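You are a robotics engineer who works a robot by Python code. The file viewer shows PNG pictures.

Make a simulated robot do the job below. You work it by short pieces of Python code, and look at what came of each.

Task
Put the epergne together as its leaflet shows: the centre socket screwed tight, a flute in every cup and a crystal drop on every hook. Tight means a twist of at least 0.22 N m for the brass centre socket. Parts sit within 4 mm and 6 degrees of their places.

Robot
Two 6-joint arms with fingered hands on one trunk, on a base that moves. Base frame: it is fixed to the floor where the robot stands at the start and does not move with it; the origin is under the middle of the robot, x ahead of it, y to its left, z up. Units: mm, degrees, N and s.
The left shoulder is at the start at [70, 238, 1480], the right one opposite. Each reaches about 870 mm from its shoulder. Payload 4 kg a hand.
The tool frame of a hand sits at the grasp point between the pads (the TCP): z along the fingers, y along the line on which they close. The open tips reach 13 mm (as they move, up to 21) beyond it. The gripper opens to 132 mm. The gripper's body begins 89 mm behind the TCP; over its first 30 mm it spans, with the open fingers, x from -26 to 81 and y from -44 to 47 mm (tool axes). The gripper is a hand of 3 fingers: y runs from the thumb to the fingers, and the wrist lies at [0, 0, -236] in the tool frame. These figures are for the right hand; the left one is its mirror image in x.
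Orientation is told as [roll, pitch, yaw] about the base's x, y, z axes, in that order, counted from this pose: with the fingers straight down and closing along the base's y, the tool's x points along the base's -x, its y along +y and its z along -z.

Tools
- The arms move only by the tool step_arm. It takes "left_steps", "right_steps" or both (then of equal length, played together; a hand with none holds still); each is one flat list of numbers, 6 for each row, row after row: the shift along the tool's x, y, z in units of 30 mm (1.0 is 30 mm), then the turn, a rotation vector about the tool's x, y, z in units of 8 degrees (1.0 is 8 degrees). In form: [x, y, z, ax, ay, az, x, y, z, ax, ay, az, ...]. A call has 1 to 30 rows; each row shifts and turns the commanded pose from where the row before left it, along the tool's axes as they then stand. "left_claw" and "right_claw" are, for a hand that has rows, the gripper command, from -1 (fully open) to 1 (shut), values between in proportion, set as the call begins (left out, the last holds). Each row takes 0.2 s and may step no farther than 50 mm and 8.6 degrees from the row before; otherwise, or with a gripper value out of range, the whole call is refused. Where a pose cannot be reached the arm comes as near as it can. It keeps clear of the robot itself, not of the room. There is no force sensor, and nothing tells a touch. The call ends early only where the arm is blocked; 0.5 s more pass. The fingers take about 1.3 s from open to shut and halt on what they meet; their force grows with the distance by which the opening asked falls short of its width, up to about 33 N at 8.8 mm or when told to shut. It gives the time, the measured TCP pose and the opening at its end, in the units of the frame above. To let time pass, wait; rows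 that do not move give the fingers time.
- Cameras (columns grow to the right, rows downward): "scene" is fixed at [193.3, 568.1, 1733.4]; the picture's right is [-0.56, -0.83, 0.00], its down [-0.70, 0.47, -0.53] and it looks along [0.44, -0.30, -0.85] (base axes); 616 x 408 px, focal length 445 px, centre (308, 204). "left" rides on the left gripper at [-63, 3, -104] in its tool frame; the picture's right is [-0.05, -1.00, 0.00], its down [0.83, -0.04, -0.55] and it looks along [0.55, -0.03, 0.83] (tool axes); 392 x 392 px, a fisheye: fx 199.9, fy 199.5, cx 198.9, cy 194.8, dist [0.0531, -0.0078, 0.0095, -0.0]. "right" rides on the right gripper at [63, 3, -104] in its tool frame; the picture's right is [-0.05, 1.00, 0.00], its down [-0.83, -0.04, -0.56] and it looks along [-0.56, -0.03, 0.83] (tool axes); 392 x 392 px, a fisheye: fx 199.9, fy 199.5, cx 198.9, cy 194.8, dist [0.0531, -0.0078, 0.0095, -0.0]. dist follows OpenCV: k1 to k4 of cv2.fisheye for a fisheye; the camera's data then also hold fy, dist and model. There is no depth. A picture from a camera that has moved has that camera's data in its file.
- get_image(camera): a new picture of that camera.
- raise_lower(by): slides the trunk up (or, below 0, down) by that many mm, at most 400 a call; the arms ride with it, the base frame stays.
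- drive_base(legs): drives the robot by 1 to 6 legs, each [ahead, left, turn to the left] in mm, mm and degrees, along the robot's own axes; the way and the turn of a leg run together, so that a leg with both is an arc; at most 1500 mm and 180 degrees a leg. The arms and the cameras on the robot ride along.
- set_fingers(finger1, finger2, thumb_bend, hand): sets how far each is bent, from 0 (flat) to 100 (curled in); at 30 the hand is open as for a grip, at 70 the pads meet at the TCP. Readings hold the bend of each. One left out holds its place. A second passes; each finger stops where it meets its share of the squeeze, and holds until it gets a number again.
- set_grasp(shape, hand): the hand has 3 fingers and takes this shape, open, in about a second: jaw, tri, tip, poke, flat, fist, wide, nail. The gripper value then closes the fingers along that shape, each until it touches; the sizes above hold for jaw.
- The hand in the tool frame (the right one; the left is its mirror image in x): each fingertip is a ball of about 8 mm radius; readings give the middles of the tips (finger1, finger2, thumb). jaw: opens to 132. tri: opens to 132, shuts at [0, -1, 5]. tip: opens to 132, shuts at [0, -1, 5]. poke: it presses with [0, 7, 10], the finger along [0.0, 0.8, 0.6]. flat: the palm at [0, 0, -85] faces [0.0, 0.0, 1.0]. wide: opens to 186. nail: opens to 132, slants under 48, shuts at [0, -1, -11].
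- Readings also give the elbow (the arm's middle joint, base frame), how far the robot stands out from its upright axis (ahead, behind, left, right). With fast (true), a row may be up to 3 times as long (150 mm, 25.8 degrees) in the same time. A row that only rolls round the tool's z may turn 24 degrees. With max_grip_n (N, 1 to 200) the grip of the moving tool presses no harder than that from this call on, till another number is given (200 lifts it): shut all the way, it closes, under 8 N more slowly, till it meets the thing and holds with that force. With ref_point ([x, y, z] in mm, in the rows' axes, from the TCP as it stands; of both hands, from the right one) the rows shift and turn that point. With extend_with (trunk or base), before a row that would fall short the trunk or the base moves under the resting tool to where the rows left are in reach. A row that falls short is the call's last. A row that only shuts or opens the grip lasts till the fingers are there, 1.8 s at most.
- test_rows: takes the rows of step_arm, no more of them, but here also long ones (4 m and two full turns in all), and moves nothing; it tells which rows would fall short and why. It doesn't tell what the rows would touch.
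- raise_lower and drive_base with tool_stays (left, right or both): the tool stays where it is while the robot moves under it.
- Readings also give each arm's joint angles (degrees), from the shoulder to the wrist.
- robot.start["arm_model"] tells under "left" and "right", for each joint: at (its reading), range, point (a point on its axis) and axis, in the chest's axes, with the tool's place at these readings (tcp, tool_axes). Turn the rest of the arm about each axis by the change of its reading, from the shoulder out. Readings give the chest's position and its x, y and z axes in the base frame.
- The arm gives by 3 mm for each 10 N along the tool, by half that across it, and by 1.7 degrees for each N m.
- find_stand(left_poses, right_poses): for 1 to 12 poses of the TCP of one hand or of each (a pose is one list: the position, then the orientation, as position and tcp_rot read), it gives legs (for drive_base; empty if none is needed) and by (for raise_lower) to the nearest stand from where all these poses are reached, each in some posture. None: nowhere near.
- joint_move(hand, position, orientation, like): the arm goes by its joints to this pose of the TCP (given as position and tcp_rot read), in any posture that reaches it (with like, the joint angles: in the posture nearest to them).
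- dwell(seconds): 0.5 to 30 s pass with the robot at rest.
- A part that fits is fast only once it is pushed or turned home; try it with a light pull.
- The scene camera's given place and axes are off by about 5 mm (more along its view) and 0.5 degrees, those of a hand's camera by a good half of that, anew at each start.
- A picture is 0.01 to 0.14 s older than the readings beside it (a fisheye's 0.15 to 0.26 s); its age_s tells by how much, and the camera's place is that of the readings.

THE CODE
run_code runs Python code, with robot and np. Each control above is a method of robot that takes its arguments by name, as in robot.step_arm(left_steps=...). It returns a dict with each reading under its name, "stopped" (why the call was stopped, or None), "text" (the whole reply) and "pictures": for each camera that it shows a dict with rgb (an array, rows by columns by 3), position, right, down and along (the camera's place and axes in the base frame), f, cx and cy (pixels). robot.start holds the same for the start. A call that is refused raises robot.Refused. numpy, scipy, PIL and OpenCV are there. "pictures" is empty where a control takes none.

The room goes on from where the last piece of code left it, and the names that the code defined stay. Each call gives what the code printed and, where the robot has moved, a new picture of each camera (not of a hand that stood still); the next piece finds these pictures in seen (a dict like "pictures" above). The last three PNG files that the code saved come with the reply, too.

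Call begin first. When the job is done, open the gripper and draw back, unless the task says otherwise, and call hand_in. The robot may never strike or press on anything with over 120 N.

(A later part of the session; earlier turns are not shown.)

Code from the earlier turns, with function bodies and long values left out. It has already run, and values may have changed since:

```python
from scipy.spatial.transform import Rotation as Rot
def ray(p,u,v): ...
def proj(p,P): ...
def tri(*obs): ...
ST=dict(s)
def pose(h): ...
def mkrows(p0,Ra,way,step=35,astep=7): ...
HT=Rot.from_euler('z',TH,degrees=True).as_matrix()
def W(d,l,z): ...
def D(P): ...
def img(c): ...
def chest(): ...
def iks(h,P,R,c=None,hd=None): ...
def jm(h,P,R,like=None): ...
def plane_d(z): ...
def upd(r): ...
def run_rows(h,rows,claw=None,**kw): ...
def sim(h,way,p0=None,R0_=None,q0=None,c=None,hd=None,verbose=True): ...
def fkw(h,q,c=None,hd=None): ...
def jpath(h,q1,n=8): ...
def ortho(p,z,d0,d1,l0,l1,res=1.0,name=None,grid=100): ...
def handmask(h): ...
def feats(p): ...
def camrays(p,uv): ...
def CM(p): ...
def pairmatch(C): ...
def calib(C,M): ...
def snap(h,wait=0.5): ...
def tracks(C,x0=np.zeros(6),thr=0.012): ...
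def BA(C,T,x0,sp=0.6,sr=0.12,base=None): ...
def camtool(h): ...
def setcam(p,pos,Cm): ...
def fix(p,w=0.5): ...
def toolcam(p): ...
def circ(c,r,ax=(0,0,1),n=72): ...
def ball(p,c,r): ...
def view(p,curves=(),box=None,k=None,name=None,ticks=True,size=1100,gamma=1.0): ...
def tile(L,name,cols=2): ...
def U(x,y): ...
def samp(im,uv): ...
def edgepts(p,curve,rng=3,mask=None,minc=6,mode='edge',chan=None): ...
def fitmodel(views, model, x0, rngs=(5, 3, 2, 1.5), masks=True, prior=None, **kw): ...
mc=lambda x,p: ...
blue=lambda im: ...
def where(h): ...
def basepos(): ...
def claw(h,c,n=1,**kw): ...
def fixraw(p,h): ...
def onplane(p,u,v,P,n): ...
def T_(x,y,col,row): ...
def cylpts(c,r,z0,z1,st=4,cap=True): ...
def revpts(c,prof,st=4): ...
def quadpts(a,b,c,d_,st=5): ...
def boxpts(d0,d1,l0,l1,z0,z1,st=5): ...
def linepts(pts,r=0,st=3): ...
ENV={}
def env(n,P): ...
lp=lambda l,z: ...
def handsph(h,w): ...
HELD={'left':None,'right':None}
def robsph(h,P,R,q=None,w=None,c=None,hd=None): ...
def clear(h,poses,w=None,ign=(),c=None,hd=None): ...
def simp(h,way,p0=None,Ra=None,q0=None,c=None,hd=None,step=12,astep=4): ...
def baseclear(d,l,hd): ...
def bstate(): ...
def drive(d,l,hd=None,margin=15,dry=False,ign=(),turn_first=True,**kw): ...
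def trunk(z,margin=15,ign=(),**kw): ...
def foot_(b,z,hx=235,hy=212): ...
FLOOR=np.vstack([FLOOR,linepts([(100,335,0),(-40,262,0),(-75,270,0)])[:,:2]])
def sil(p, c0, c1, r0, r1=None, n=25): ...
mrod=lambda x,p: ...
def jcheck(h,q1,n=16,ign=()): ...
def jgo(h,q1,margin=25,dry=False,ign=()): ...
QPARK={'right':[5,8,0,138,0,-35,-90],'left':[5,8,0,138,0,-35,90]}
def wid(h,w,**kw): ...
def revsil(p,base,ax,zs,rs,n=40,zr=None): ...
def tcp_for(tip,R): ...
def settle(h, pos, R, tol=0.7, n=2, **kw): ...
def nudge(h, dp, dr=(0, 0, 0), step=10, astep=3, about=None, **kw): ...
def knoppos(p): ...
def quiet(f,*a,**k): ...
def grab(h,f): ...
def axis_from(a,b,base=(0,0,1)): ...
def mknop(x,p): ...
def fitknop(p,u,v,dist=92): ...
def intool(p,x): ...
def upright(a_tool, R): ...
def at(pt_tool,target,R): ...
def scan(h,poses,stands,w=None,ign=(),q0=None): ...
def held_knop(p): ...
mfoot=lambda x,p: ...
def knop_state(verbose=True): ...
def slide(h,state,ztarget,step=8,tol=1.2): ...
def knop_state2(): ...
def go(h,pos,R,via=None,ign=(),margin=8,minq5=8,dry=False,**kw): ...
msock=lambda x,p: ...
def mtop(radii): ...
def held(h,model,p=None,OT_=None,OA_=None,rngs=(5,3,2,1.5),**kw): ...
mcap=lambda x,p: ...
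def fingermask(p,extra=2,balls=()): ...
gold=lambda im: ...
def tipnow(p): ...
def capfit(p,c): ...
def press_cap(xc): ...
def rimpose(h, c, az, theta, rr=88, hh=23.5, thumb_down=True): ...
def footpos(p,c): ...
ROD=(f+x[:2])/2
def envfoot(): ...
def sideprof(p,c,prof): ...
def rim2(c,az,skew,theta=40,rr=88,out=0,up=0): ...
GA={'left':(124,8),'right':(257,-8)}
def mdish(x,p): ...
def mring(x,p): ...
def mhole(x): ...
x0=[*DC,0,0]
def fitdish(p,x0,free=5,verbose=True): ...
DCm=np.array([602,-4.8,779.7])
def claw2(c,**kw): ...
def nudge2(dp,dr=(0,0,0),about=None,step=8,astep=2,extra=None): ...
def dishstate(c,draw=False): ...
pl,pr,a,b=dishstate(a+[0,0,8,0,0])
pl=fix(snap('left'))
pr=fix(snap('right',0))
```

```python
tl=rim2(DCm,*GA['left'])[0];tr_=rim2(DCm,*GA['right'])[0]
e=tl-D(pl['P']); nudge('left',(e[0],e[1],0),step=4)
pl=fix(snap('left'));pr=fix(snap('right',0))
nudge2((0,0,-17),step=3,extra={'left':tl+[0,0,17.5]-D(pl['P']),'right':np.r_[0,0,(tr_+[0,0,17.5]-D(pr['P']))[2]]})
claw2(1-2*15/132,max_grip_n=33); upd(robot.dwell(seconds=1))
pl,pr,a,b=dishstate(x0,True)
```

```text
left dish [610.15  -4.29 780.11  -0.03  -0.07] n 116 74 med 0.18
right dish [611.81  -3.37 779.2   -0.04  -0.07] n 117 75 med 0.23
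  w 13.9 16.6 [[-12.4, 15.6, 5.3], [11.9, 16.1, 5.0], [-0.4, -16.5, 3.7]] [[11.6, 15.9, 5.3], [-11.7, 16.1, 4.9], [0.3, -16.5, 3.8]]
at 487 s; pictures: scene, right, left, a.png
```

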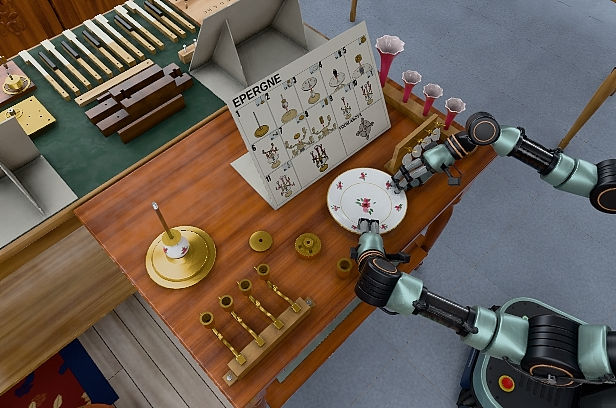

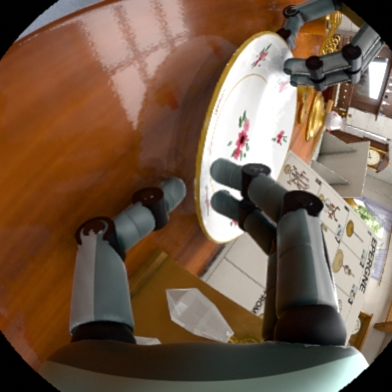

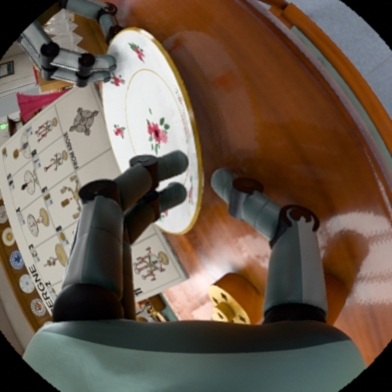

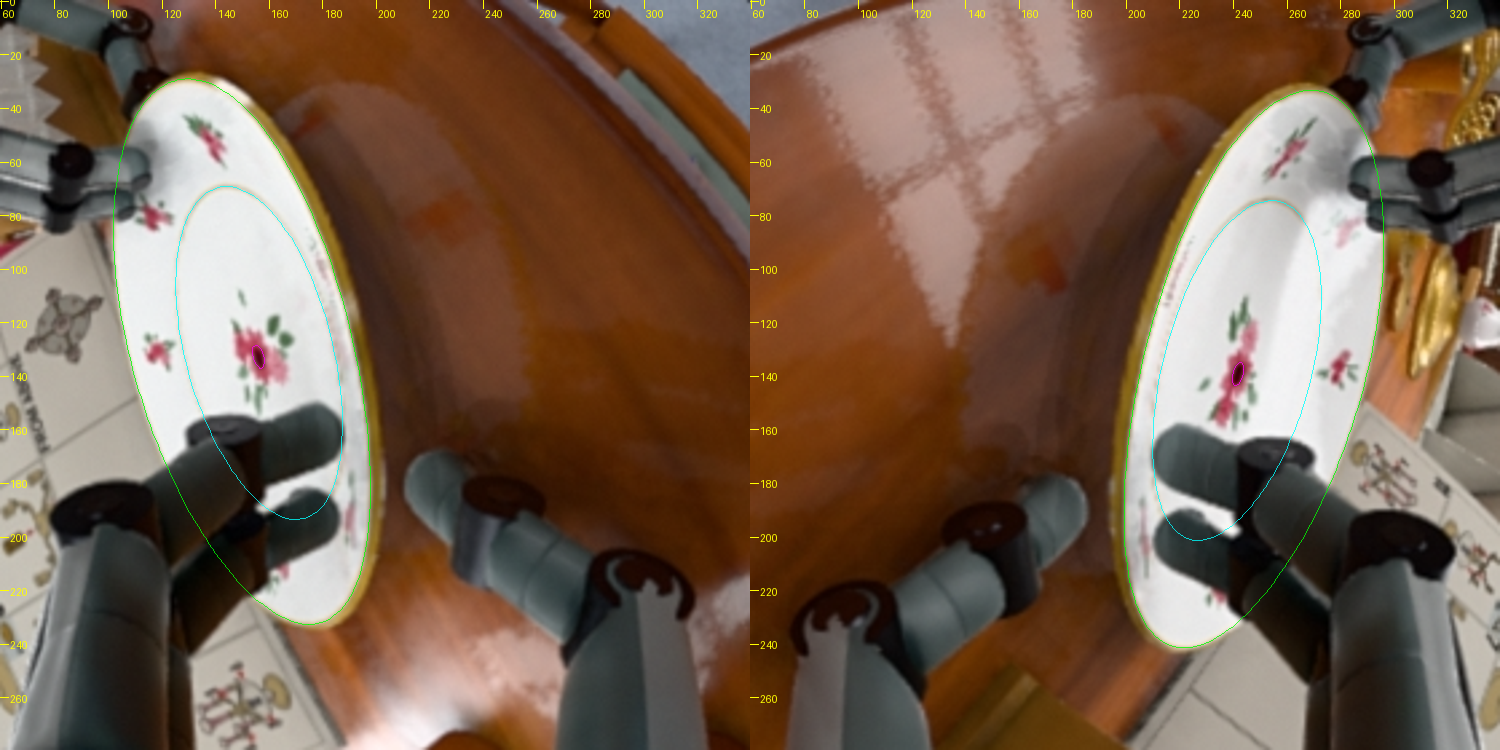

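```python
DC=np.array([611,-3.8,779.7])
def wristinfo(h,P,R,stand):
    bd,bl,bh,bz=stand; a=np.radians(bh); w=np.array(P)-D(R[:,2])*236; v=w-[bd,bl,bz]
    x=v[0]*np.cos(a)+v[1]*np.sin(a)-70; y=-v[0]*np.sin(a)+v[1]*np.cos(a); y=(y-237 if h=='left' else -y-237)
    return np.linalg.norm([x,y,v[2]]),y
res=[]
for bh in(20,24,28,32,36):
  best=max([(bd*0.8+bl*0.55,bd,bl) for bd in range(150,215,3) for bl in range(0,90,3) if baseclear(bd,bl,bh)>=10]); bd,bl=best[1:]
  for g in(90,95,100,105,110,115,120):
    for sl in(10,20,30,40):
      for sr in(10,20,30,40):
        st=(bd,bl,bh,1200)
        PL=[rim2([*ROD,z],g,sl,27) for z in(1025,880)];PR=[rim2([*ROD,z],g+180,-sr,27) for z in(1025,880)]
        il=[wristinfo('left',*p,st) for p in PL];ir=[wristinfo('right',*p,st) for p in PR]
        if max(i[0] for i in il+ir)>622 or min(i[1] for i in il+ir)<-75: continue
        cl=clear('right',[(W(*p[0]),p[1],None) for p in PR],w=10); c=cl.get('leaflet',(60,))[0]
        if c>15: res.append((max(sl,sr),sl+sr,bh,bd,bl,g,sl,sr,round(il[1][0]),round(ir[1][0]),round(ir[1][1]),c))
for r in sorted(res)[:25]: print(r)
```

```text
(40, 60, 20, 183, 87, 95, 40, 20, 602, 518, -73, 27.3)
(40, 60, 24, 174, 87, 110, 20, 40, 620, 518, -38, 17.8)
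(40, 70, 24, 174, 87, 100, 40, 30, 599, 504, -42, 30.1)
(40, 70, 24, 174, 87, 105, 30, 40, 608, 501, -53, 32.6)
(40, 70, 24, 174, 87, 110, 30, 40, 584, 518, -38, 17.8)
(40, 70, 28, 168, 84, 100, 40, 30, 620, 494, -5, 30.1)
(40, 70, 28, 168, 84, 110, 30, 40, 605, 509, 0, 17.8)
(40, 80, 24, 174, 87, 100, 40, 40, 599, 486, -71, 47.3)
(40, 80, 24, 174, 87, 105, 40, 40, 576, 501, -53, 32.6)
(40, 80, 24, 174, 87, 110, 40, 40, 553, 518, -38, 17.8)
(40, 80, 28, 168, 84, 100, 40, 40, 620, 477, -36, 47.3)
(40, 80, 28, 168, 84, 105, 40, 40, 597, 492, -17, 32.6)
(40, 80, 28, 168, 84, 110, 40, 40, 574, 509, 0, 17.8)
(40, 80, 32, 165, 69, 105, 40, 40, 622, 486, 7, 32.6)
(40, 80, 32, 165, 69, 110, 40, 40, 599, 503, 25, 17.8)
at 487 s; pictures: none, as the robot has not moved
```

```python
for sep in(160,170):
 res=[]
 for bh in(20,22,24,26,28):
  best=max([(bd*0.8+bl*0.55,bd,bl) for bd in range(150,215,3) for bl in range(0,76,3) if baseclear(bd,bl,bh)>=10]); bd,bl=best[1:]
  for g in(100,104,108,112,116,120,124):
    for sl in(10,15,20,25,30,35):
      for sr in(10,15,20,25,30,35):
        st=(bd,bl,bh,1200)
        PL=[rim2([*ROD,z],g,sl,27) for z in(1025,880)];PR=[rim2([*ROD,z],g+sep,-sr,27) for z in(1025,880)]
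        il=[wristinfo('left',*p,st) for p in PL];ir=[wristinfo('right',*p,st) for p in PR]
        if max(i[0] for i in il+ir)>618 or min(i[1] for i in il+ir)<-65: continue
        cl=clear('right',[(W(*p[0]),p[1],None) for p in PR],w=10); c=cl.get('leaflet',(60,))[0]
        if c>20: res.append((max(sl,sr),sl+sr,bh,bd,bl,g,sl,sr,round(il[1][0]),round(ir[1][0]),round(ir[1][1]),c))
 print(sep)
 for r in sorted(res)[:8]: print(r)
```

```text
160
(20, 35, 22, 177, 75, 112, 20, 15, 607, 523, -59, 26.7)
(20, 35, 22, 177, 75, 116, 15, 20, 606, 524, -60, 23.9)
(20, 35, 24, 174, 75, 112, 20, 15, 616, 517, -39, 26.7)
(20, 35, 24, 174, 75, 116, 15, 20, 615, 519, -39, 23.9)
(20, 40, 22, 177, 75, 116, 20, 20, 587, 524, -60, 23.9)
(20, 40, 24, 174, 75, 112, 20, 20, 616, 504, -52, 36.7)
(20, 40, 24, 174, 75, 116, 20, 20, 597, 519, -39, 23.9)
(20, 40, 26, 171, 75, 116, 20, 20, 606, 513, -19, 23.9)
170
(25, 50, 24, 174, 75, 108, 25, 25, 618, 513, -46, 27.4)
(30, 50, 24, 174, 75, 112, 20, 30, 616, 516, -47, 24.4)
(30, 55, 24, 174, 75, 108, 25, 30, 618, 502, -59, 36.1)
(30, 55, 24, 174, 75, 108, 30, 25, 600, 513, -46, 27.4)
(30, 55, 24, 174, 75, 112, 25, 30, 598, 516, -47, 24.4)
(30, 55, 26, 171, 75, 108, 30, 25, 610, 508, -26, 27.4)
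(30, 55, 26, 171, 75, 112, 25, 30, 608, 511, -27, 24.4)
(30, 55, 28, 168, 75, 112, 25, 30, 618, 505, -6, 24.4)
at 487 s; pictures: none, as the robot has not moved
```

```python
pl=fix(snap('left'));pr=fix(snap('right',0))
nudge2((0,0,0.01),extra={h:rim2(DC,*GA[h],up=0.5)[0]-D(p['P']) for h,p in(('left',pl),('right',pr))},step=0.003)
claw2(0.99,max_grip_n=33); upd(robot.dwell(seconds=0.5))
pl,pr,a,b=dishstate([*DC,0,0])
nudge2((0,0,7),step=3); upd(robot.dwell(seconds=2))
pl,pr,a,b=dishstate((a+b)/2+[0,0,6,-2,0])
upd(robot.dwell(seconds=4))
pl,pr,a,b=dishstate((a+b)/2,True)
```

```text
left dish [611.33  -4.5  779.57  -0.88  -0.28] n 101 77 med 0.17
right dish [610.41  -4.11 779.54  -0.92  -0.03] n 106 76 med 0.19
  w 0.0 0.9 [[-12.0, 7.8, 5.3], [12.2, 7.3, 4.0], [-0.4, -8.0, 3.8]] [[11.9, 6.4, 5.7], [-11.6, 6.3, 4.2], [-0.1, -7.7, 3.0]]
left dish [610.11  -3.87 784.81  -2.69  -0.32] n 101 75 med 0.20
right dish [610.47  -3.15 785.13  -2.79  -0.05] n 105 75 med 0.24
  w 0.0 0.8 [[-12.0, 7.8, 5.3], [11.5, 5.9, 3.8], [-0.4, -8.0, 3.8]] [[11.9, 6.4, 5.7], [-12.0, 4.5, 3.3], [-0.1, -7.7, 3.0]]
left dish [609.87  -4.24 784.87  -2.68  -0.44] n 100 75 med 0.17
right dish [610.32  -3.47 785.2   -2.81  -0.18] n 106 68 med 0.24
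  w 0.0 0.8 [[-12.0, 7.8, 5.3], [11.5, 5.9, 3.8], [-0.4, -8.0, 3.8]] [[11.4, 7.4, 4.3], [-12.0, 4.5, 3.3], [-0.1, -7.7, 3.0]]
at 499 s; pictures: scene, right, left, a.png
```

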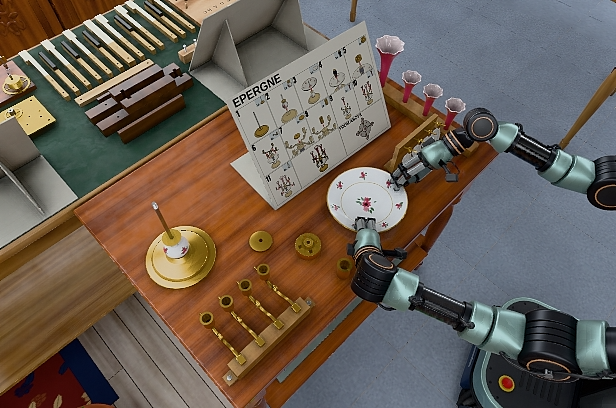

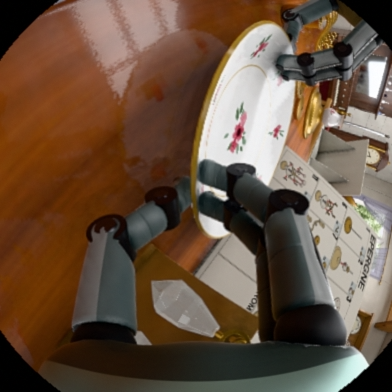

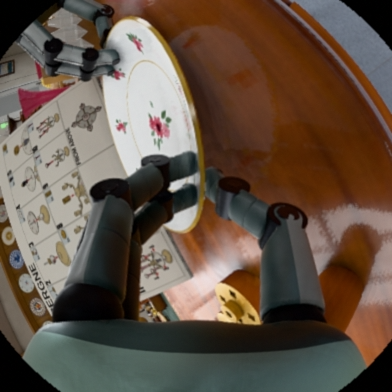

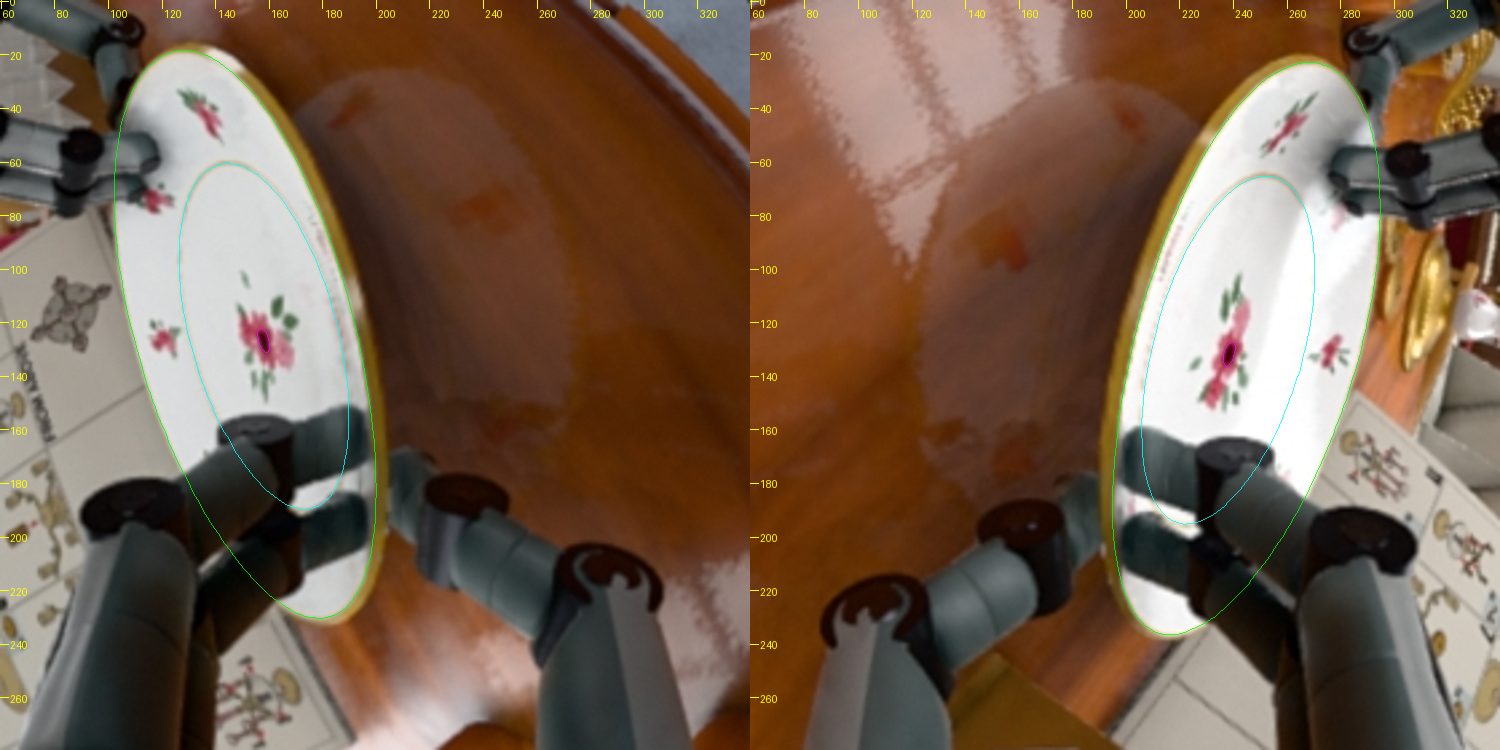

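```python
nudge2((0,0,5),step=2.5); upd(robot.dwell(seconds=1))
pl,pr,a,b=dishstate((a+b)/2+[0,0,4,-1,0])
nudge2((0,0,5),step=2.5); upd(robot.dwell(seconds=3))
pl,pr,a,b=dishstate((a+b)/2+[0,0,4,-1,0],True)
```

```text
left dish [609.66  -4.11 790.33  -2.77  -0.72] n 98 75 med 0.16
right dish [610.02  -3.7  790.58  -2.76  -0.43] n 105 73 med 0.27
  w 0.0 0.8 [[-12.0, 7.8, 5.3], [11.5, 5.9, 3.8], [-0.4, -8.0, 3.8]] [[11.4, 7.4, 4.3], [-12.0, 4.5, 3.3], [-0.1, -7.7, 3.0]]
left dish [609.46  -4.69 795.57  -2.84  -0.32] n 99 73 med 0.20
right dish [609.69  -2.89 794.79  -2.85  -0.1 ] n 105 76 med 0.20
  w 0.0 0.8 [[-12.0, 7.8, 5.3], [11.5, 5.9, 3.8], [-0.4, -8.0, 3.8]] [[11.4, 7.4, 4.3], [-12.0, 4.5, 3.3], [-0.1, -7.7, 3.0]]
at 506 s; pictures: scene, right, left, a.png
```

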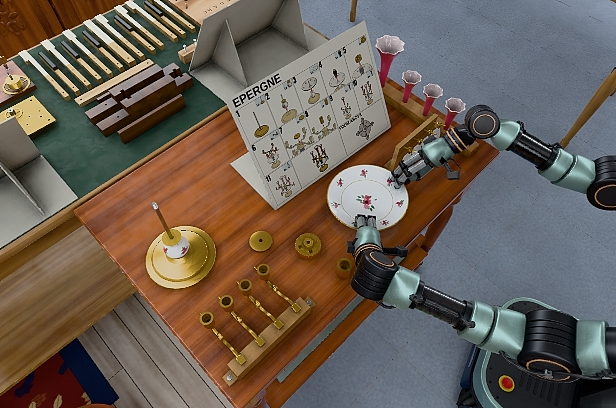

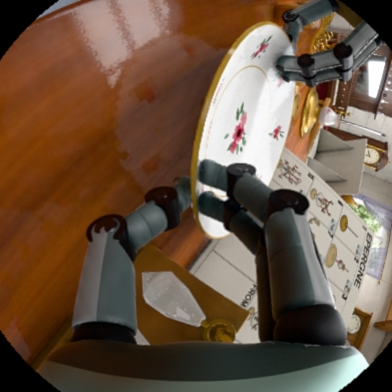

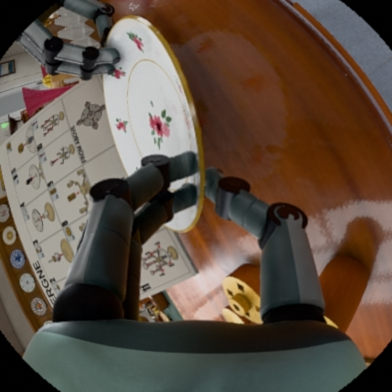

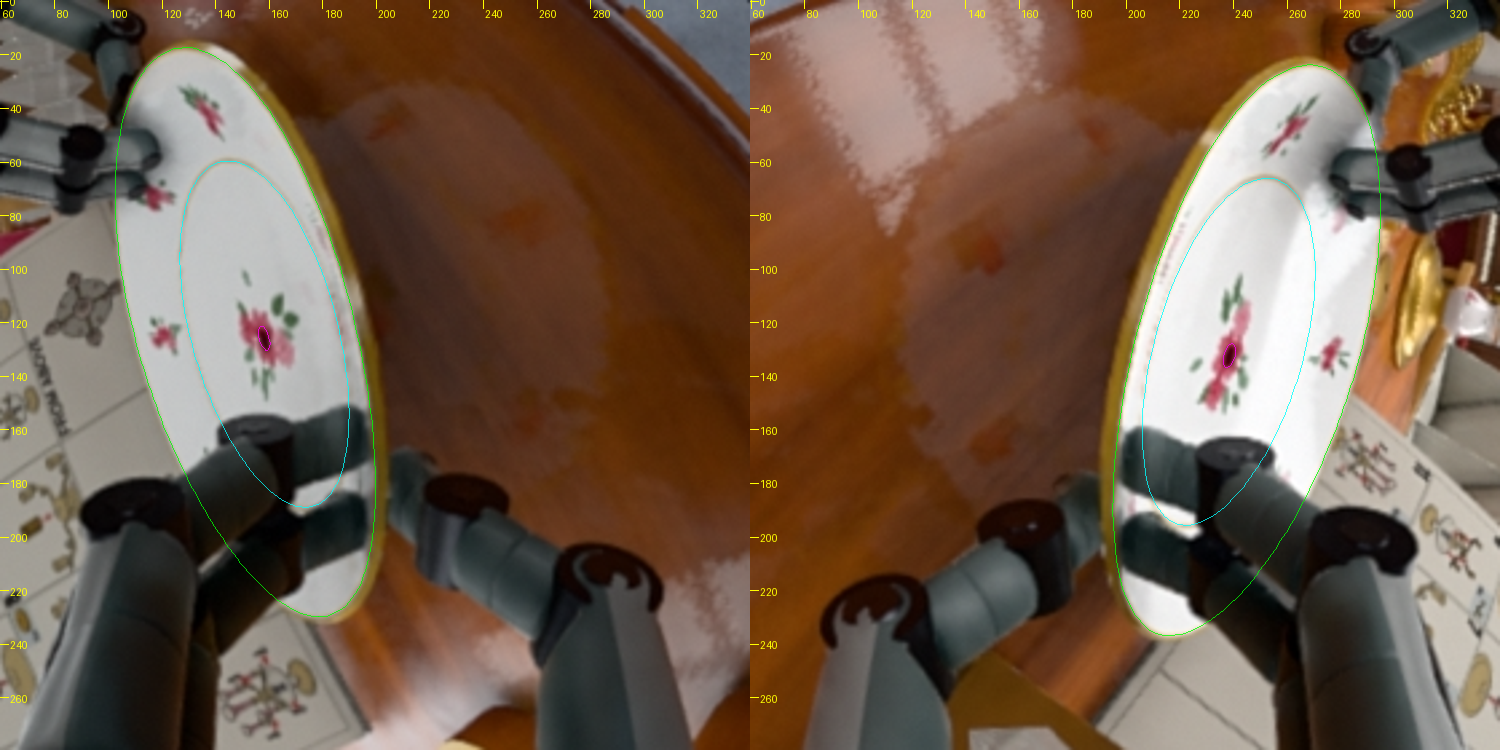

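```python
for i in range(3):
    nudge2((0,0,20),step=20); nudge2((0,0,-20),step=20)
upd(robot.dwell(seconds=5))
pl,pr,a,b=dishstate((a+b)/2)
xd_=(a+b)/2
def leveled(xd_,pl,pr):
    ax=axis_from(xd_[3],xd_[4]); Lv=Rot.from_rotvec(np.cross(ax,[0,0,1])).as_matrix()
    return {h:(Lv@(D(p['P'])-xd_[:3]),Lv@HT.T@p['R']) for h,p in(('left',pl),('right',pr))}
REL=leveled(xd_,pl,pr)
def holdpose(h,c,rot):
    Z=Rot.from_euler('z',rot,degrees=True).as_matrix(); return np.array(c)+Z@REL[h][0],HT@Z@REL[h][1]
res=[]
for bh in(20,22,24,26,28,30):
  best=max([(bd*0.8+bl*0.55,bd,bl) for bd in range(150,215,3) for bl in range(0,72,3) if baseclear(bd,bl,bh)>=10]); bd,bl=best[1:]
  for rot in range(0,20,2):
    st=(bd,bl,bh,1230)
    PL=[holdpose('left',[*ROD,z],rot) for z in(1025,880)];PR=[holdpose('right',[*ROD,z],rot) for z in(1025,880)]
    il=[wristinfo('left',*p,st) for p in PL];ir=[wristinfo('right',*p,st) for p in PR]
    c=clear('right',[(W(*p[0]),p[1],None) for p in PR],w=10).get('leaflet',(60,))[0]
    if max(i[0] for i in il)<620 and ir[1][1]>-70 and c>20: print(bh,bd,bl,rot,round(il[1][0]),round(ir[1][0]),round(ir[1][1]),c)
print([wristinfo(h,*[D(pose(h)[0]),pose(h)[1]],(*bstate(),1179)) for h in('left','right')])
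```

```text
left dish [608.63  -5.14 795.41  -3.19  -0.87] n 99 74 med 0.20
right dish [609.42  -3.55 795.7   -3.23  -0.6 ] n 104 42 med 0.21
  w 0.0 0.8 [[-12.2, 7.6, 4.0], [11.5, 5.9, 3.8], [-0.4, -8.0, 3.8]] [[11.4, 7.4, 4.3], [-12.0, 4.5, 3.3], [-0.1, -7.7, 3.0]]
24 174 69 10 552 525 -69 49.6
24 174 69 12 544 532 -64 43.4
24 174 69 14 535 539 -59 37.1
24 174 69 16 527 546 -54 31.0
24 174 69 18 520 554 -49 25.0
26 171 69 4 588 501 -67 60
26 171 69 6 579 507 -61 60
26 171 69 8 571 513 -55 55.5
26 171 69 10 562 519 -49 49.6
26 171 69 12 554 526 -43 43.4
26 171 69 14 546 533 -37 37.1
26 171 69 16 538 541 -32 31.0
26 171 69 18 530 548 -27 25.0
28 168 69 0 616 485 -62 60
28 168 69 2 607 490 -55 60
28 168 69 4 598 496 -48 60
28 168 69 6 589 501 -41 60
28 168 69 8 581 507 -34 55.5
28 168 69 10 572 514 -28 49.6
28 168 69 12 564 521 -22 43.4
28 168 69 14 556 528 -16 37.1
28 168 69 16 548 535 -11 31.0
28 168 69 18 540 543 -6 25.0
30 165 69 2 617 484 -35 60
30 165 69 4 608 490 -28 60
30 165 69 6 600 496 -21 60
30 165 69 8 591 502 -14 55.5
30 165 69 10 583 509 -7 49.6
30 165 69 12 574 515 -1 43.4
30 165 69 14 566 523 5 37.1
30 165 69 16 558 530 11 31.0
30 165 69 18 550 538 16 25.0
[(np.float64(600.1550178580545), np.float64(79.61611083550861)), (np.float64(545.1743957114475), np.float64(-87.95429759060977))]
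at 515 s; pictures: scene
```

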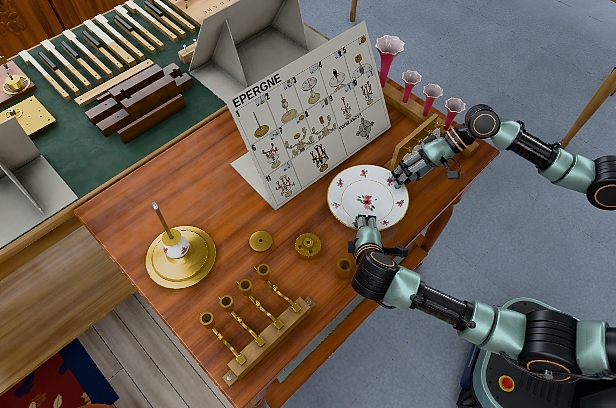

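```python
pts=[(0,0,12,12)]+[(r*np.cos(t),r*np.sin(t),z,s_) for r,z,s_,n in((30,10,10,8),(60,14,10,16),(90,25,10,28)) for t in np.linspace(0,2*np.pi,n,endpoint=False)]
Pl,Rl=holdpose('left',[0,0,0],0); HELD['left']=np.array([[*(Rl.T@W(*(np.array(p[:3])-Pl))),p[3]] for p in pts])
def check2(c,rot,c0=None,ign=()):
    for h in('left','right'): go(h,*holdpose(h,c,rot),dry=True,ign=ign)
trunk(1290,margin=5)
pl,pr,a,b=dishstate(xd_+[0,0,111,0,0]); xd_=(a+b)/2
sh=Rot.from_euler('z',17.8,degrees=True).apply([-3,-57,0]); tgt=xd_[:3]+sh+[0,0,140]
check2(tgt,0)
```

```text
base d -68 l -293 heading 17.8 chest z 1290
left dish [609.04  -5.29 906.3   -3.39  -0.71] n 97 76 med 0.21
right dish [609.58  -3.64 906.47  -3.29  -0.55] n 102 75 med 0.25
  w 0.0 0.8 [[-12.2, 7.6, 4.0], [11.5, 5.9, 3.8], [-0.4, -8.0, 3.8]] [[11.4, 7.4, 4.3], [-12.0, 4.5, 3.3], [-0.1, -7.7, 3.0]]
err 0.0 minq5 79 dq 2 qend [ 46.   3.   0.  74.  47. -89. -59.] clear {}
err 0.0 minq5 71 dq 2 qend [ 36.  -6.   0.  92.  30. -87. -43.] clear {}
at 518 s; pictures: scene, right, left
```

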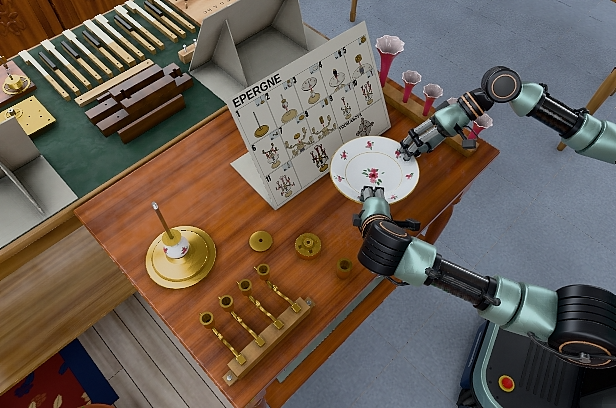

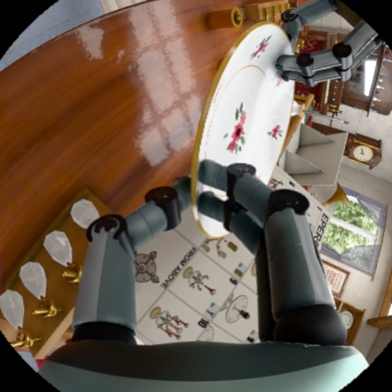

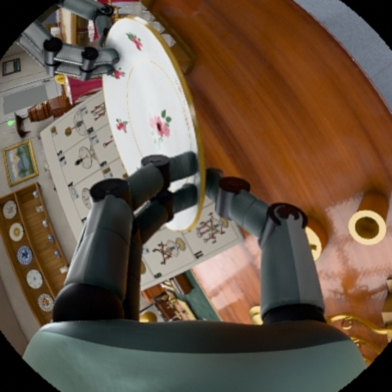

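```python
ax=axis_from(xd_[3],xd_[4])
nudge2(tgt-xd_[:3],np.degrees(np.cross(ax,[0,0,1])),about=xd_[:3],step=10)
pl,pr,a,b=dishstate([*tgt,0,0]); xd_=(a+b)/2
drive(168,62,28,dry=True)
```

```text
left dish [ 622.28  -59.21 1047.6    -0.56    0.04] n 99 75 med 0.16
right dish [ 624.49  -60.03 1047.12   -0.43    0.2 ] n 101 70 med 0.24
  w 0.0 0.8 [[-12.3, 6.8, 3.6], [11.5, 5.9, 3.8], [-0.4, -8.0, 3.8]] [[11.4, 7.4, 4.3], [-12.0, 4.5, 3.3], [-0.1, -7.7, 3.0]]
base clear 12 {'left': {'rod': (30.2, 'held', 0)}, 'right': {}}
at 522 s; pictures: scene, right, left
```

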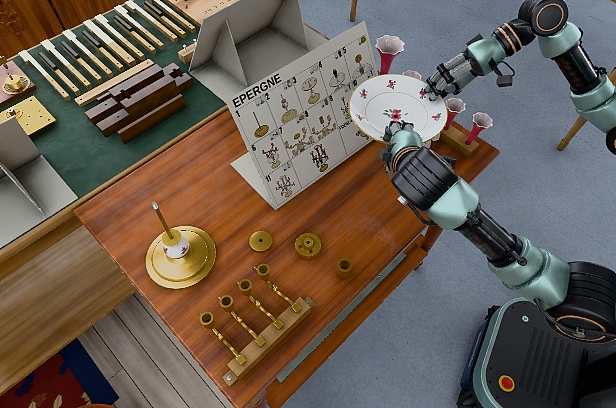

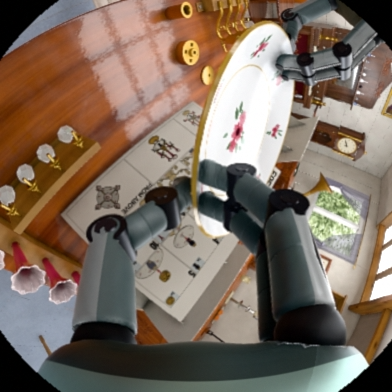

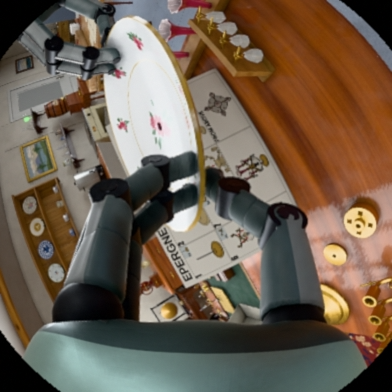

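```python
DT={h:intool(p,xx) for h,p,xx in(('left',pl,a),('right',pr,b))}
def dishguess():
    P_,R_=pose('left'); c=D(P_+R_@DT['left'][0]); ax=D(R_@DT['left'][1]); return np.array([*c,-np.degrees(np.arctan2(ax[0],ax[2])),-np.degrees(np.arctan2(ax[1],ax[2]))])
drive(130,10,28)
pl,pr,a,b=dishstate(dishguess())
drive(163,58,28)
pl,pr,a,b=dishstate(dishguess())
tile([view(p,mdish(x,0)+mhole(x)+mfoot(ROD,0)+mknop([*ROD,880,0,0],0)+mrod([*ROD,4],p),None,size=800) for p,x in((pl,a),(pr,b))],'a.png')
```

```text
base d 134 l 8 heading 28.1 chest z 1289
left dish [ 769.65  364.93 1047.04   -0.63   -0.44] n 93 70 med 0.26
right dish [ 770.92  365.1  1046.89   -0.34    0.09] n 102 77 med 0.30
  w 0.0 0.8 [[-12.3, 6.8, 3.6], [11.5, 5.9, 3.8], [-0.4, -8.0, 3.8]] [[11.4, 7.4, 4.3], [-12.0, 4.5, 3.3], [-0.1, -7.7, 3.0]]
base d 163 l 61 heading 28.3 chest z 1289
left dish [ 797.89  414.85 1045.77   -0.86   -0.27] n 93 73 med 0.27
right dish [ 799.19  415.39 1046.5    -0.69   -0.14] n 102 76 med 0.36
  w 0.0 0.8 [[-12.3, 6.8, 3.6], [11.5, 5.9, 3.8], [-0.4, -8.0, 3.8]] [[11.4, 7.4, 4.3], [-12.0, 4.5, 3.3], [-0.1, -7.7, 3.0]]
at 528 s; pictures: scene, right, left, a.png
```

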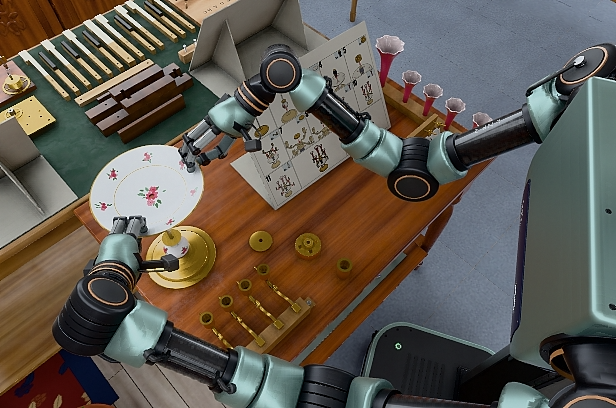

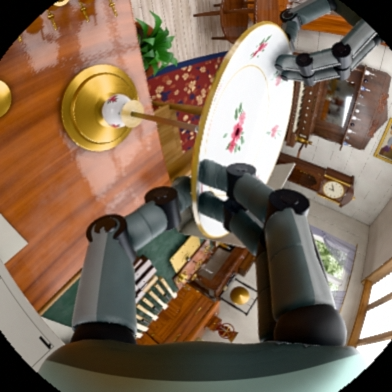

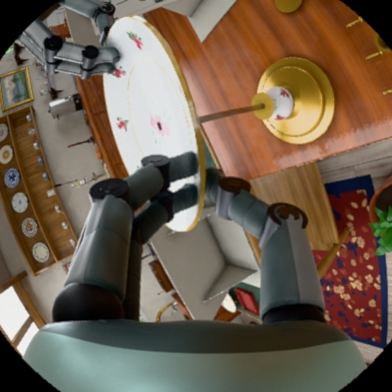

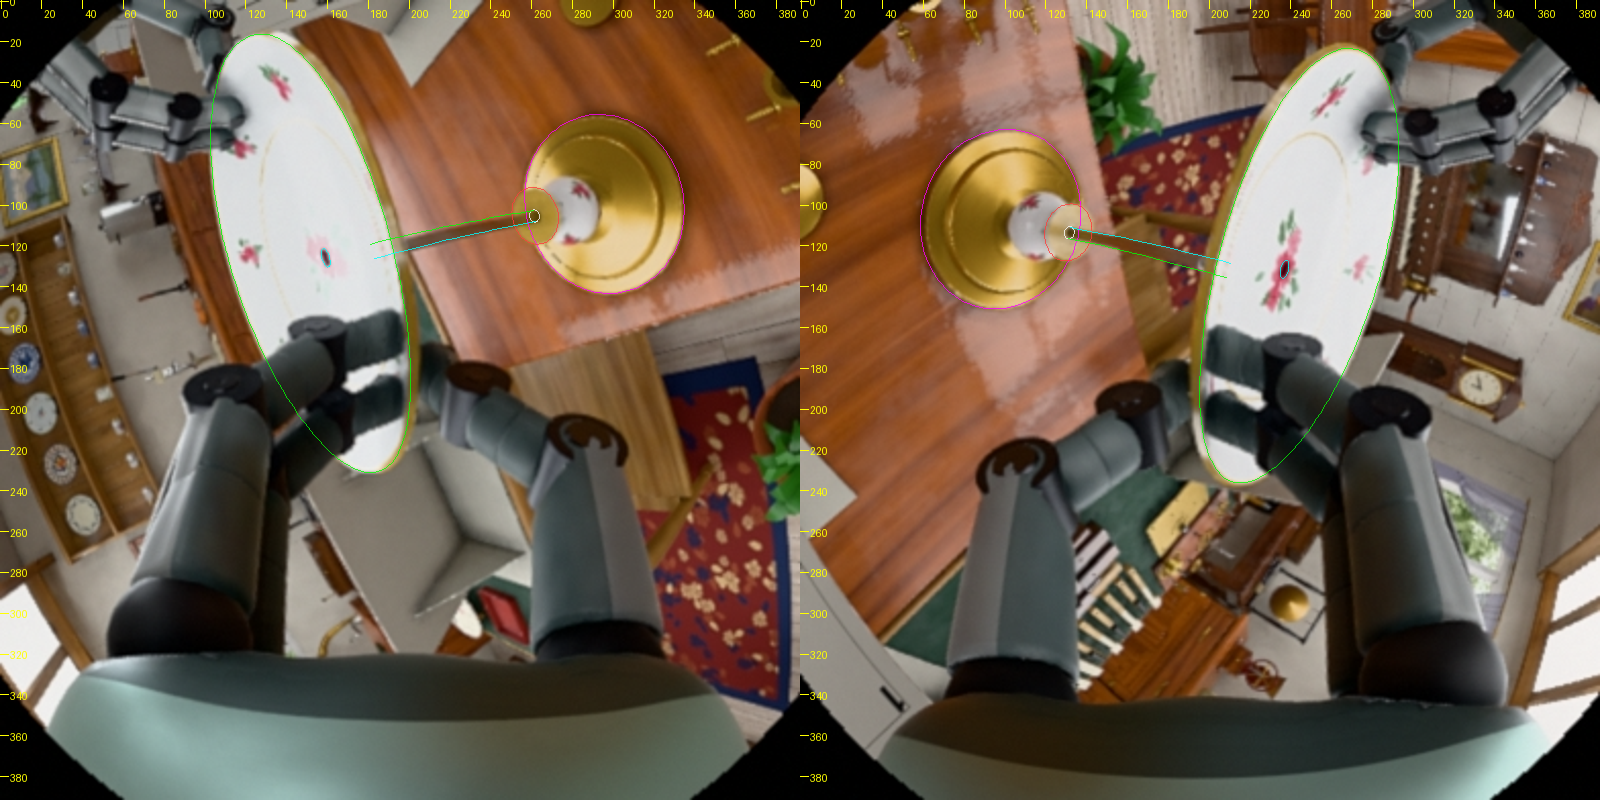

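```python
def darkspot(p,uv,r=5):
    g=p['rgb'].astype(float)[...,0]; u0,v0=int(round(uv[0])),int(round(uv[1])); ys,xs=np.mgrid[v0-r-2:v0+r+3,u0-r:u0+r+1]; a=g[ys,xs]
    lo=a.min(); hi=np.percentile(a,70); w=np.clip((lo+hi)/2+0.15*(hi-lo)-a,0,None); return (w*xs).sum()/w.sum(),(w*ys).sum()/w.sum()
def rodlat(p,z0,z1,c=None,r=4.0):
    c=ROD if c is None else c; v=np.array(c)-D(p['position'])[:2]; v/=np.linalg.norm(v); s_=np.array([-v[1],v[0]])
    x=quiet(fitmodel,[p],lambda x,p:sil(p,W(*(c+s_*x[0]),z0),W(*(c+s_*x[0]),z1),x[1]),[0,r],rngs=(3,2,1.5))
    return s_,c+s_*x[0],x[1]
def dishoff(verbose=True):
    g=dishguess(); pl=fix(snap('left'));pr=fix(snap('right',0)); A=[];B=[];xs=[];H=[]
    for p in(pl,pr):
        x=fitdish(p,g,verbose=False); xs.append(x); hc=W(*x[:3])+W(*axis_from(x[3],x[4]))*5.5
        uv=darkspot(p,proj(p,hc)); H.append((p,*uv)); o,d=ray(p,*uv); hp=D(o+d*((hc-o)@d))
        s_,c,r=rodlat(p,max(885,x[2]-120),max(895,x[2]-58)); A.append(s_);B.append((hp[:2]-c)@s_)
    off=np.linalg.solve(A,B); x=np.mean(xs,0); hz=D(tri(*H)[0])
    if verbose: print('hole-rod',off,'z %.1f'%x[2],'tilt',x[3:],'hole',hz,'hand z',D(pl['P'])[2].round(1),D(pr['P'])[2].round(1))
    return off,x,pl,pr,xs
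trunk(1270,tool_stays='both')
off,x,pl,pr,xs=dishoff()
nudge2([-off[0],-off[1],1024-x[2]],np.degrees(np.cross(axis_from(x[3],x[4]),[0,0,1])),about=x[:3],step=5)
off,x,pl,pr,xs=dishoff()
for i in range(2):
    if np.linalg.norm(off)<0.5: break
    nudge2([-off[0],-off[1],1021.5-x[2]],step=3); off,x,pl,pr,xs=dishoff()
```

```text
base d 163 l 61 heading 28.3 chest z 1270
hole-rod [-8.8  -0.82] z 1046.7 tilt [-0.74 -0.04] hole [ 800.02  413.6  1051.83] hand z 1072.9 1073.6
hole-rod [-0.33 -0.17] z 1025.2 tilt [-0.2  -0.25] hole [ 807.96  414.65 1030.41] hand z 1050.4 1052.4
at 532 s; pictures: scene, right, left
```

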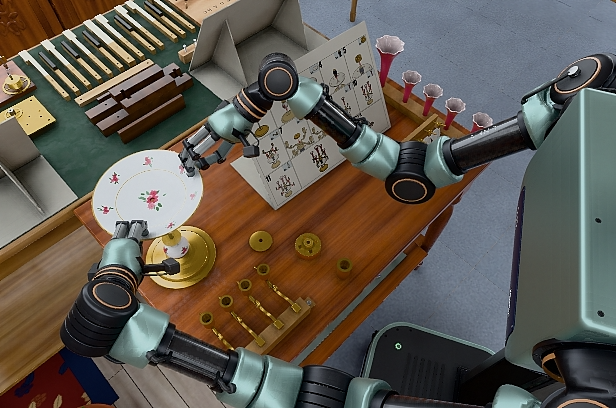

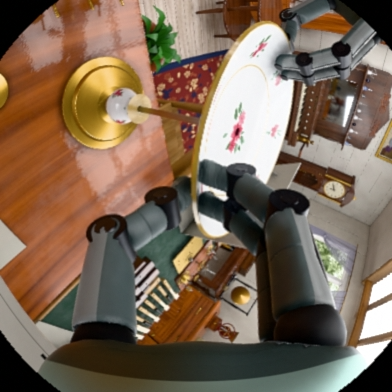

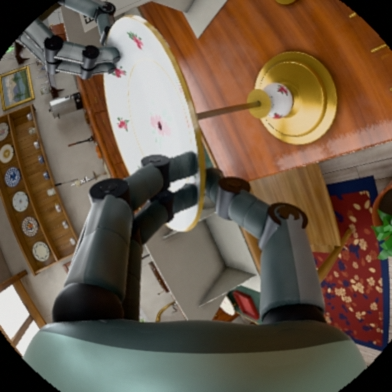

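```python
t0=x[3:].copy()
for dz in(-5,-3,-2.5,-2.5,-3,-4):
    c=-off if np.linalg.norm(off)>0.5 and x[2]>1017 else np.zeros(2)
    nudge2([*c,dz],step=2); off,x,pl,pr,xs=dishoff()
    if np.linalg.norm(x[3:]-t0)>1.2: print('tilt change'); break
tile([view(p,[],(*proj(p,W(*x[:3])),45),size=600) for p in (pl,pr)],'a.png')
```

```text
hole-rod [-0.52 -0.62] z 1019.3 tilt [-0.16  0.48] hole [ 806.78  413.76 1024.56] hand z 1044.9 1045.4
hole-rod [-0.53 -0.02] z 1016.2 tilt [-0.35  0.27] hole [ 807.56  414.48 1021.44] hand z 1041.6 1042.9
hole-rod [-0.09 -0.88] z 1013.9 tilt [-0.31  0.13] hole [ 807.71  413.6  1020.02] hand z 1039.7 1040.4
hole-rod [0.03 0.17] z 1011.5 tilt [-0.21  0.08] hole [ 808.27  414.74 1016.68] hand z 1036.4 1038.3
hole-rod [-0.76 -1.43] z 1007.9 tilt [-0.31 -0.04] hole [ 807.2   413.78 1014.31] hand z 1033.1 1035.3
hole-rod [-0.46 -1.05] z 1004.9 tilt [-0.2   0.14] hole [ 807.82  413.39 1011.36] hand z 1030.0 1031.4
at 540 s; pictures: scene, right, left, a.png
```

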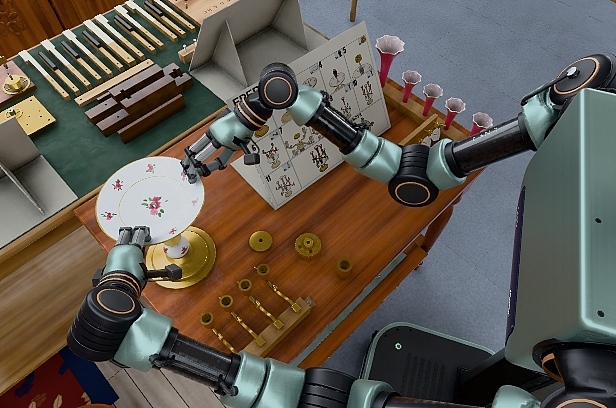

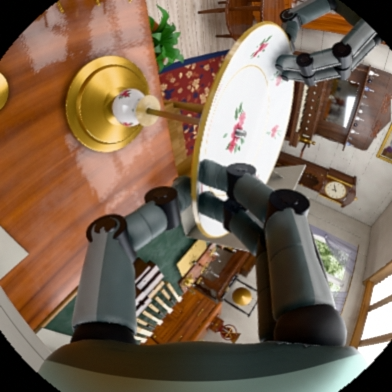

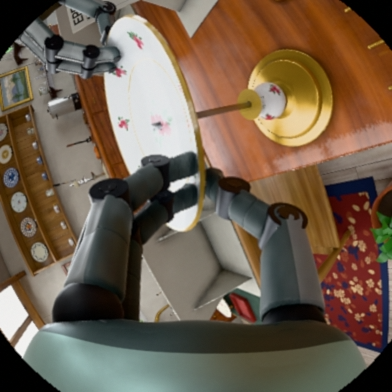

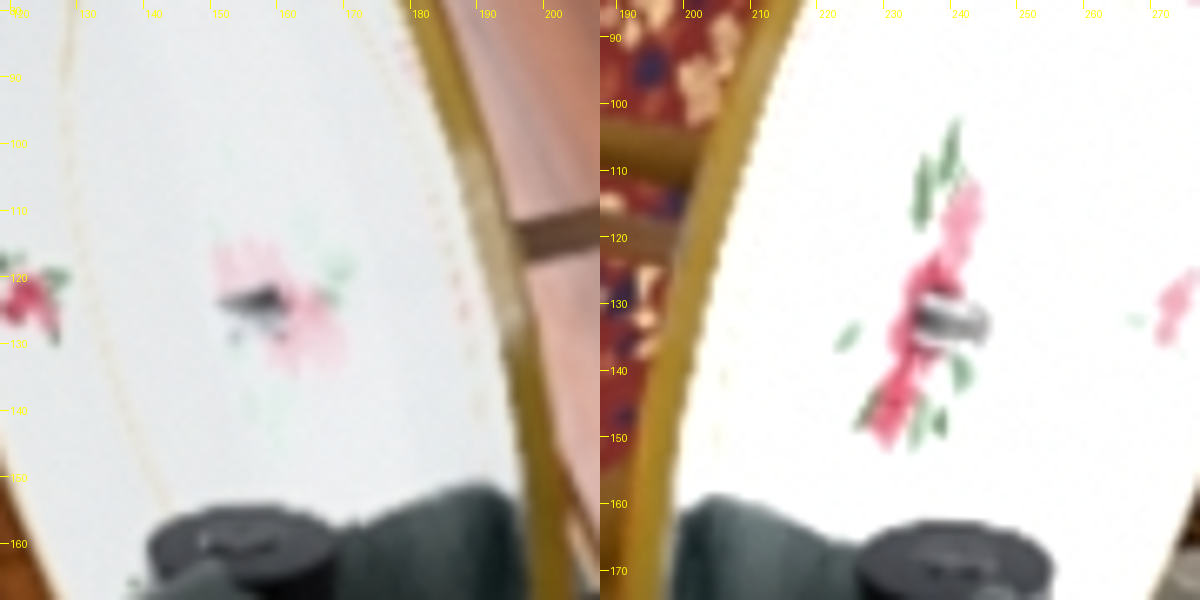

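```python
for h in('left','right'): go(h,D(pose(h)[0])+[0,0,-126],pose(h)[1],dry=True,ign=('rod','knop'))
def dishq():
    g=dishguess(); pl=fix(snap('left'));pr=fix(snap('right',0)); xs=[fitdish(p,g,verbose=False) for p in(pl,pr)]; x=np.mean(xs,0)
    print('dish',x,'hands',D(pl['P']),D(pr['P'])); return x,pl,pr
x,pl,pr=dishq(); ref=(D(pl['P'])+D(pr['P']))[:2]/2+[0.4,0.5]
while x[2]>886:
    c=(ref-(D(pl['P'])+D(pr['P']))[:2]/2)*0.7
    nudge2([*c,-min(20,x[2]-884.5)],step=4); x,pl,pr=dishq()
    if np.linalg.norm(x[3:])>2.5: print('tilt');break
```

```text
err 0.0 minq5 72 dq 2 qend [ 40.   2.   0.  55.  50. -72. -77.] clear {}
err 0.0 minq5 67 dq 2 qend [ 27.  -4.   0.  76.  34. -67. -57.] clear {}
dish [ 808.05  415.07 1004.34   -0.29   -0.01] hands [ 745.13  479.5  1030.04] [ 801.69  324.18 1031.41]
dish [808.61 415.23 984.4   -0.42   0.11] hands [ 745.88  479.74 1009.81] [ 802.49  323.82 1011.49]
dish [808.07 414.69 963.58  -0.6    0.04] hands [745.15 479.28 989.5 ] [802.01 323.3  990.86]
dish [807.7  415.97 943.86  -1.    -0.56] hands [744.3  480.42 969.24] [803.31 324.79 971.87]
dish [807.75 415.02 925.1   -0.81  -0.84] hands [744.45 479.91 950.23] [802.13 324.66 953.91]
dish [807.82 415.1  904.8   -0.94  -1.03] hands [744.44 480.31 930.26] [802.63 324.66 933.68]
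dish [807.92 415.17 885.05  -1.08  -0.73] hands [745.26 480.17 911.01] [801.89 324.77 913.12]
at 553 s; pictures: scene, right, left
```

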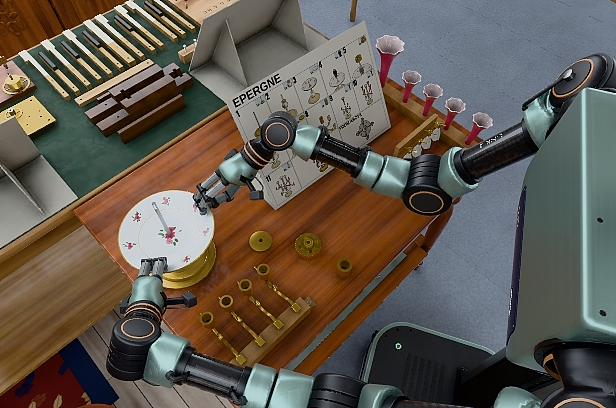

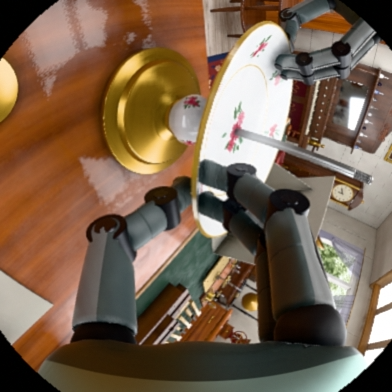

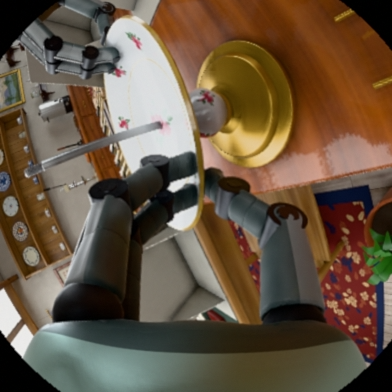

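```python
nudge2([0,0,-3.5],step=2,extra={'right':[0,0,-1]}); x,pl,pr=dishq()
nudge2([0,0,-1.8],step=2); x,pl,pr=dishq()
claw2(1-2*12/132); claw2(1-2*34/132); upd(robot.dwell(seconds=0.7)); HELD['left']=None
x,pl,pr=dishq()
DPROF=[(0,6),(40,7),(63,13),(100,31),(100,27),(63,9),(40,0)]
env('dish',revpts([*ROD,880.3],DPROF))
for h in('left','right'):
    P_,R_=pose(h); z=D(R_[:,2]); u=-np.r_[z[:2],0]/np.linalg.norm(z[:2])
    go(h,D(P_)+u*40+[0,0,20],R_,step=8,margin=3)
pl=fix(snap('left'));pr=fix(snap('right',0)); a=fitdish(pl,x);b=fitdish(pr,x)
```

```text
dish [807.92 414.7  880.05  -1.28  -0.77] hands [745.34 480.23 906.6 ] [802.24 323.86 907.97]
dish [808.46 415.03 879.71  -0.46  -0.61] hands [745.7  480.21 905.16] [802.31 324.45 907.94]
dish [807.73 415.41 880.1   -0.07   0.05] hands [744.79 481.39 904.66] [803.47 325.95 906.3 ]
left dish [808.75 414.34 879.87   0.03  -0.17] n 113 67 med 0.22
right dish [808.57 415.49 880.28   0.02   0.32] n 117 70 med 0.21
at 563 s; pictures: scene, right, left
```

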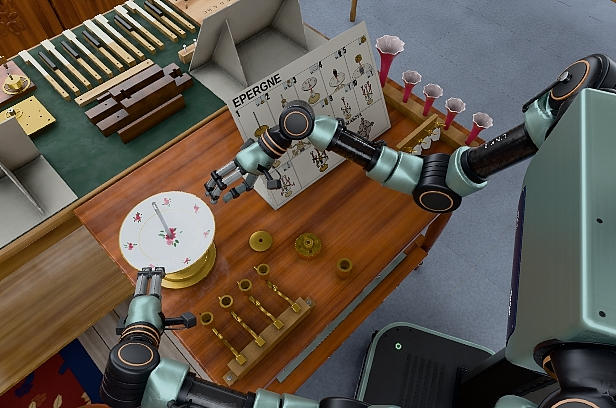

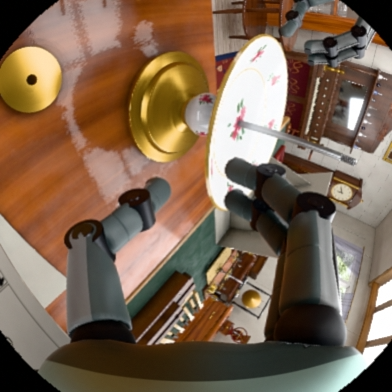

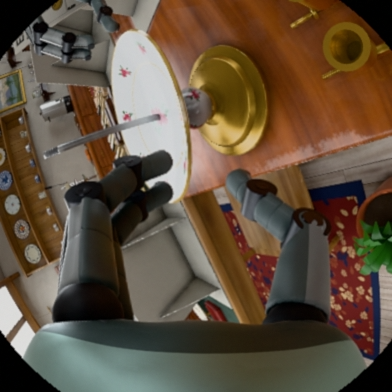

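```python
ROD=np.array([808.4,414.9]); envfoot(); env('dish',revpts([*ROD,880.1],DPROF))
trunk(1480)
jgo('right',QPARK['right'])
jgo('left',[15,8,0,120,0,-75,90])
FLOOR=np.vstack([FLOOR,linepts([(400,-1320,0),(1900,-1320,0)])[:,:2],circ((-650,-1050,0),220)[:,:2]])
drive(80,-150,28)
drive(80,-850,28)
drive(80,-850,80)
drive(700,-860,80)
where('left')
```

```text
base d 163 l 61 heading 28.3 chest z 1480
right dlz [ 780.4  113.  1472.2] rpy [-156.4  -70.4 -175. ] w 34.1 q [5.2, 7.7, 0.0, 138.3, -0.2, -35.3, -89.9]
Traceback (most recent call last):
  File "code102", line 5, in <module>
    jgo('left',[15,8,0,120,0,-75,90])
    ~~~^^^^^^^^^^^^^^^^^^^^^^^^^^^^^^
  File "code41", line 16, in jgo
    r=upd(robot.joint_move(**a)); where(h); return r
          ~~~~~~~~~~~~~~~~^^^^^
Refused: it found no way there; nothing moved
at 569 s; pictures: scene, right, left
```

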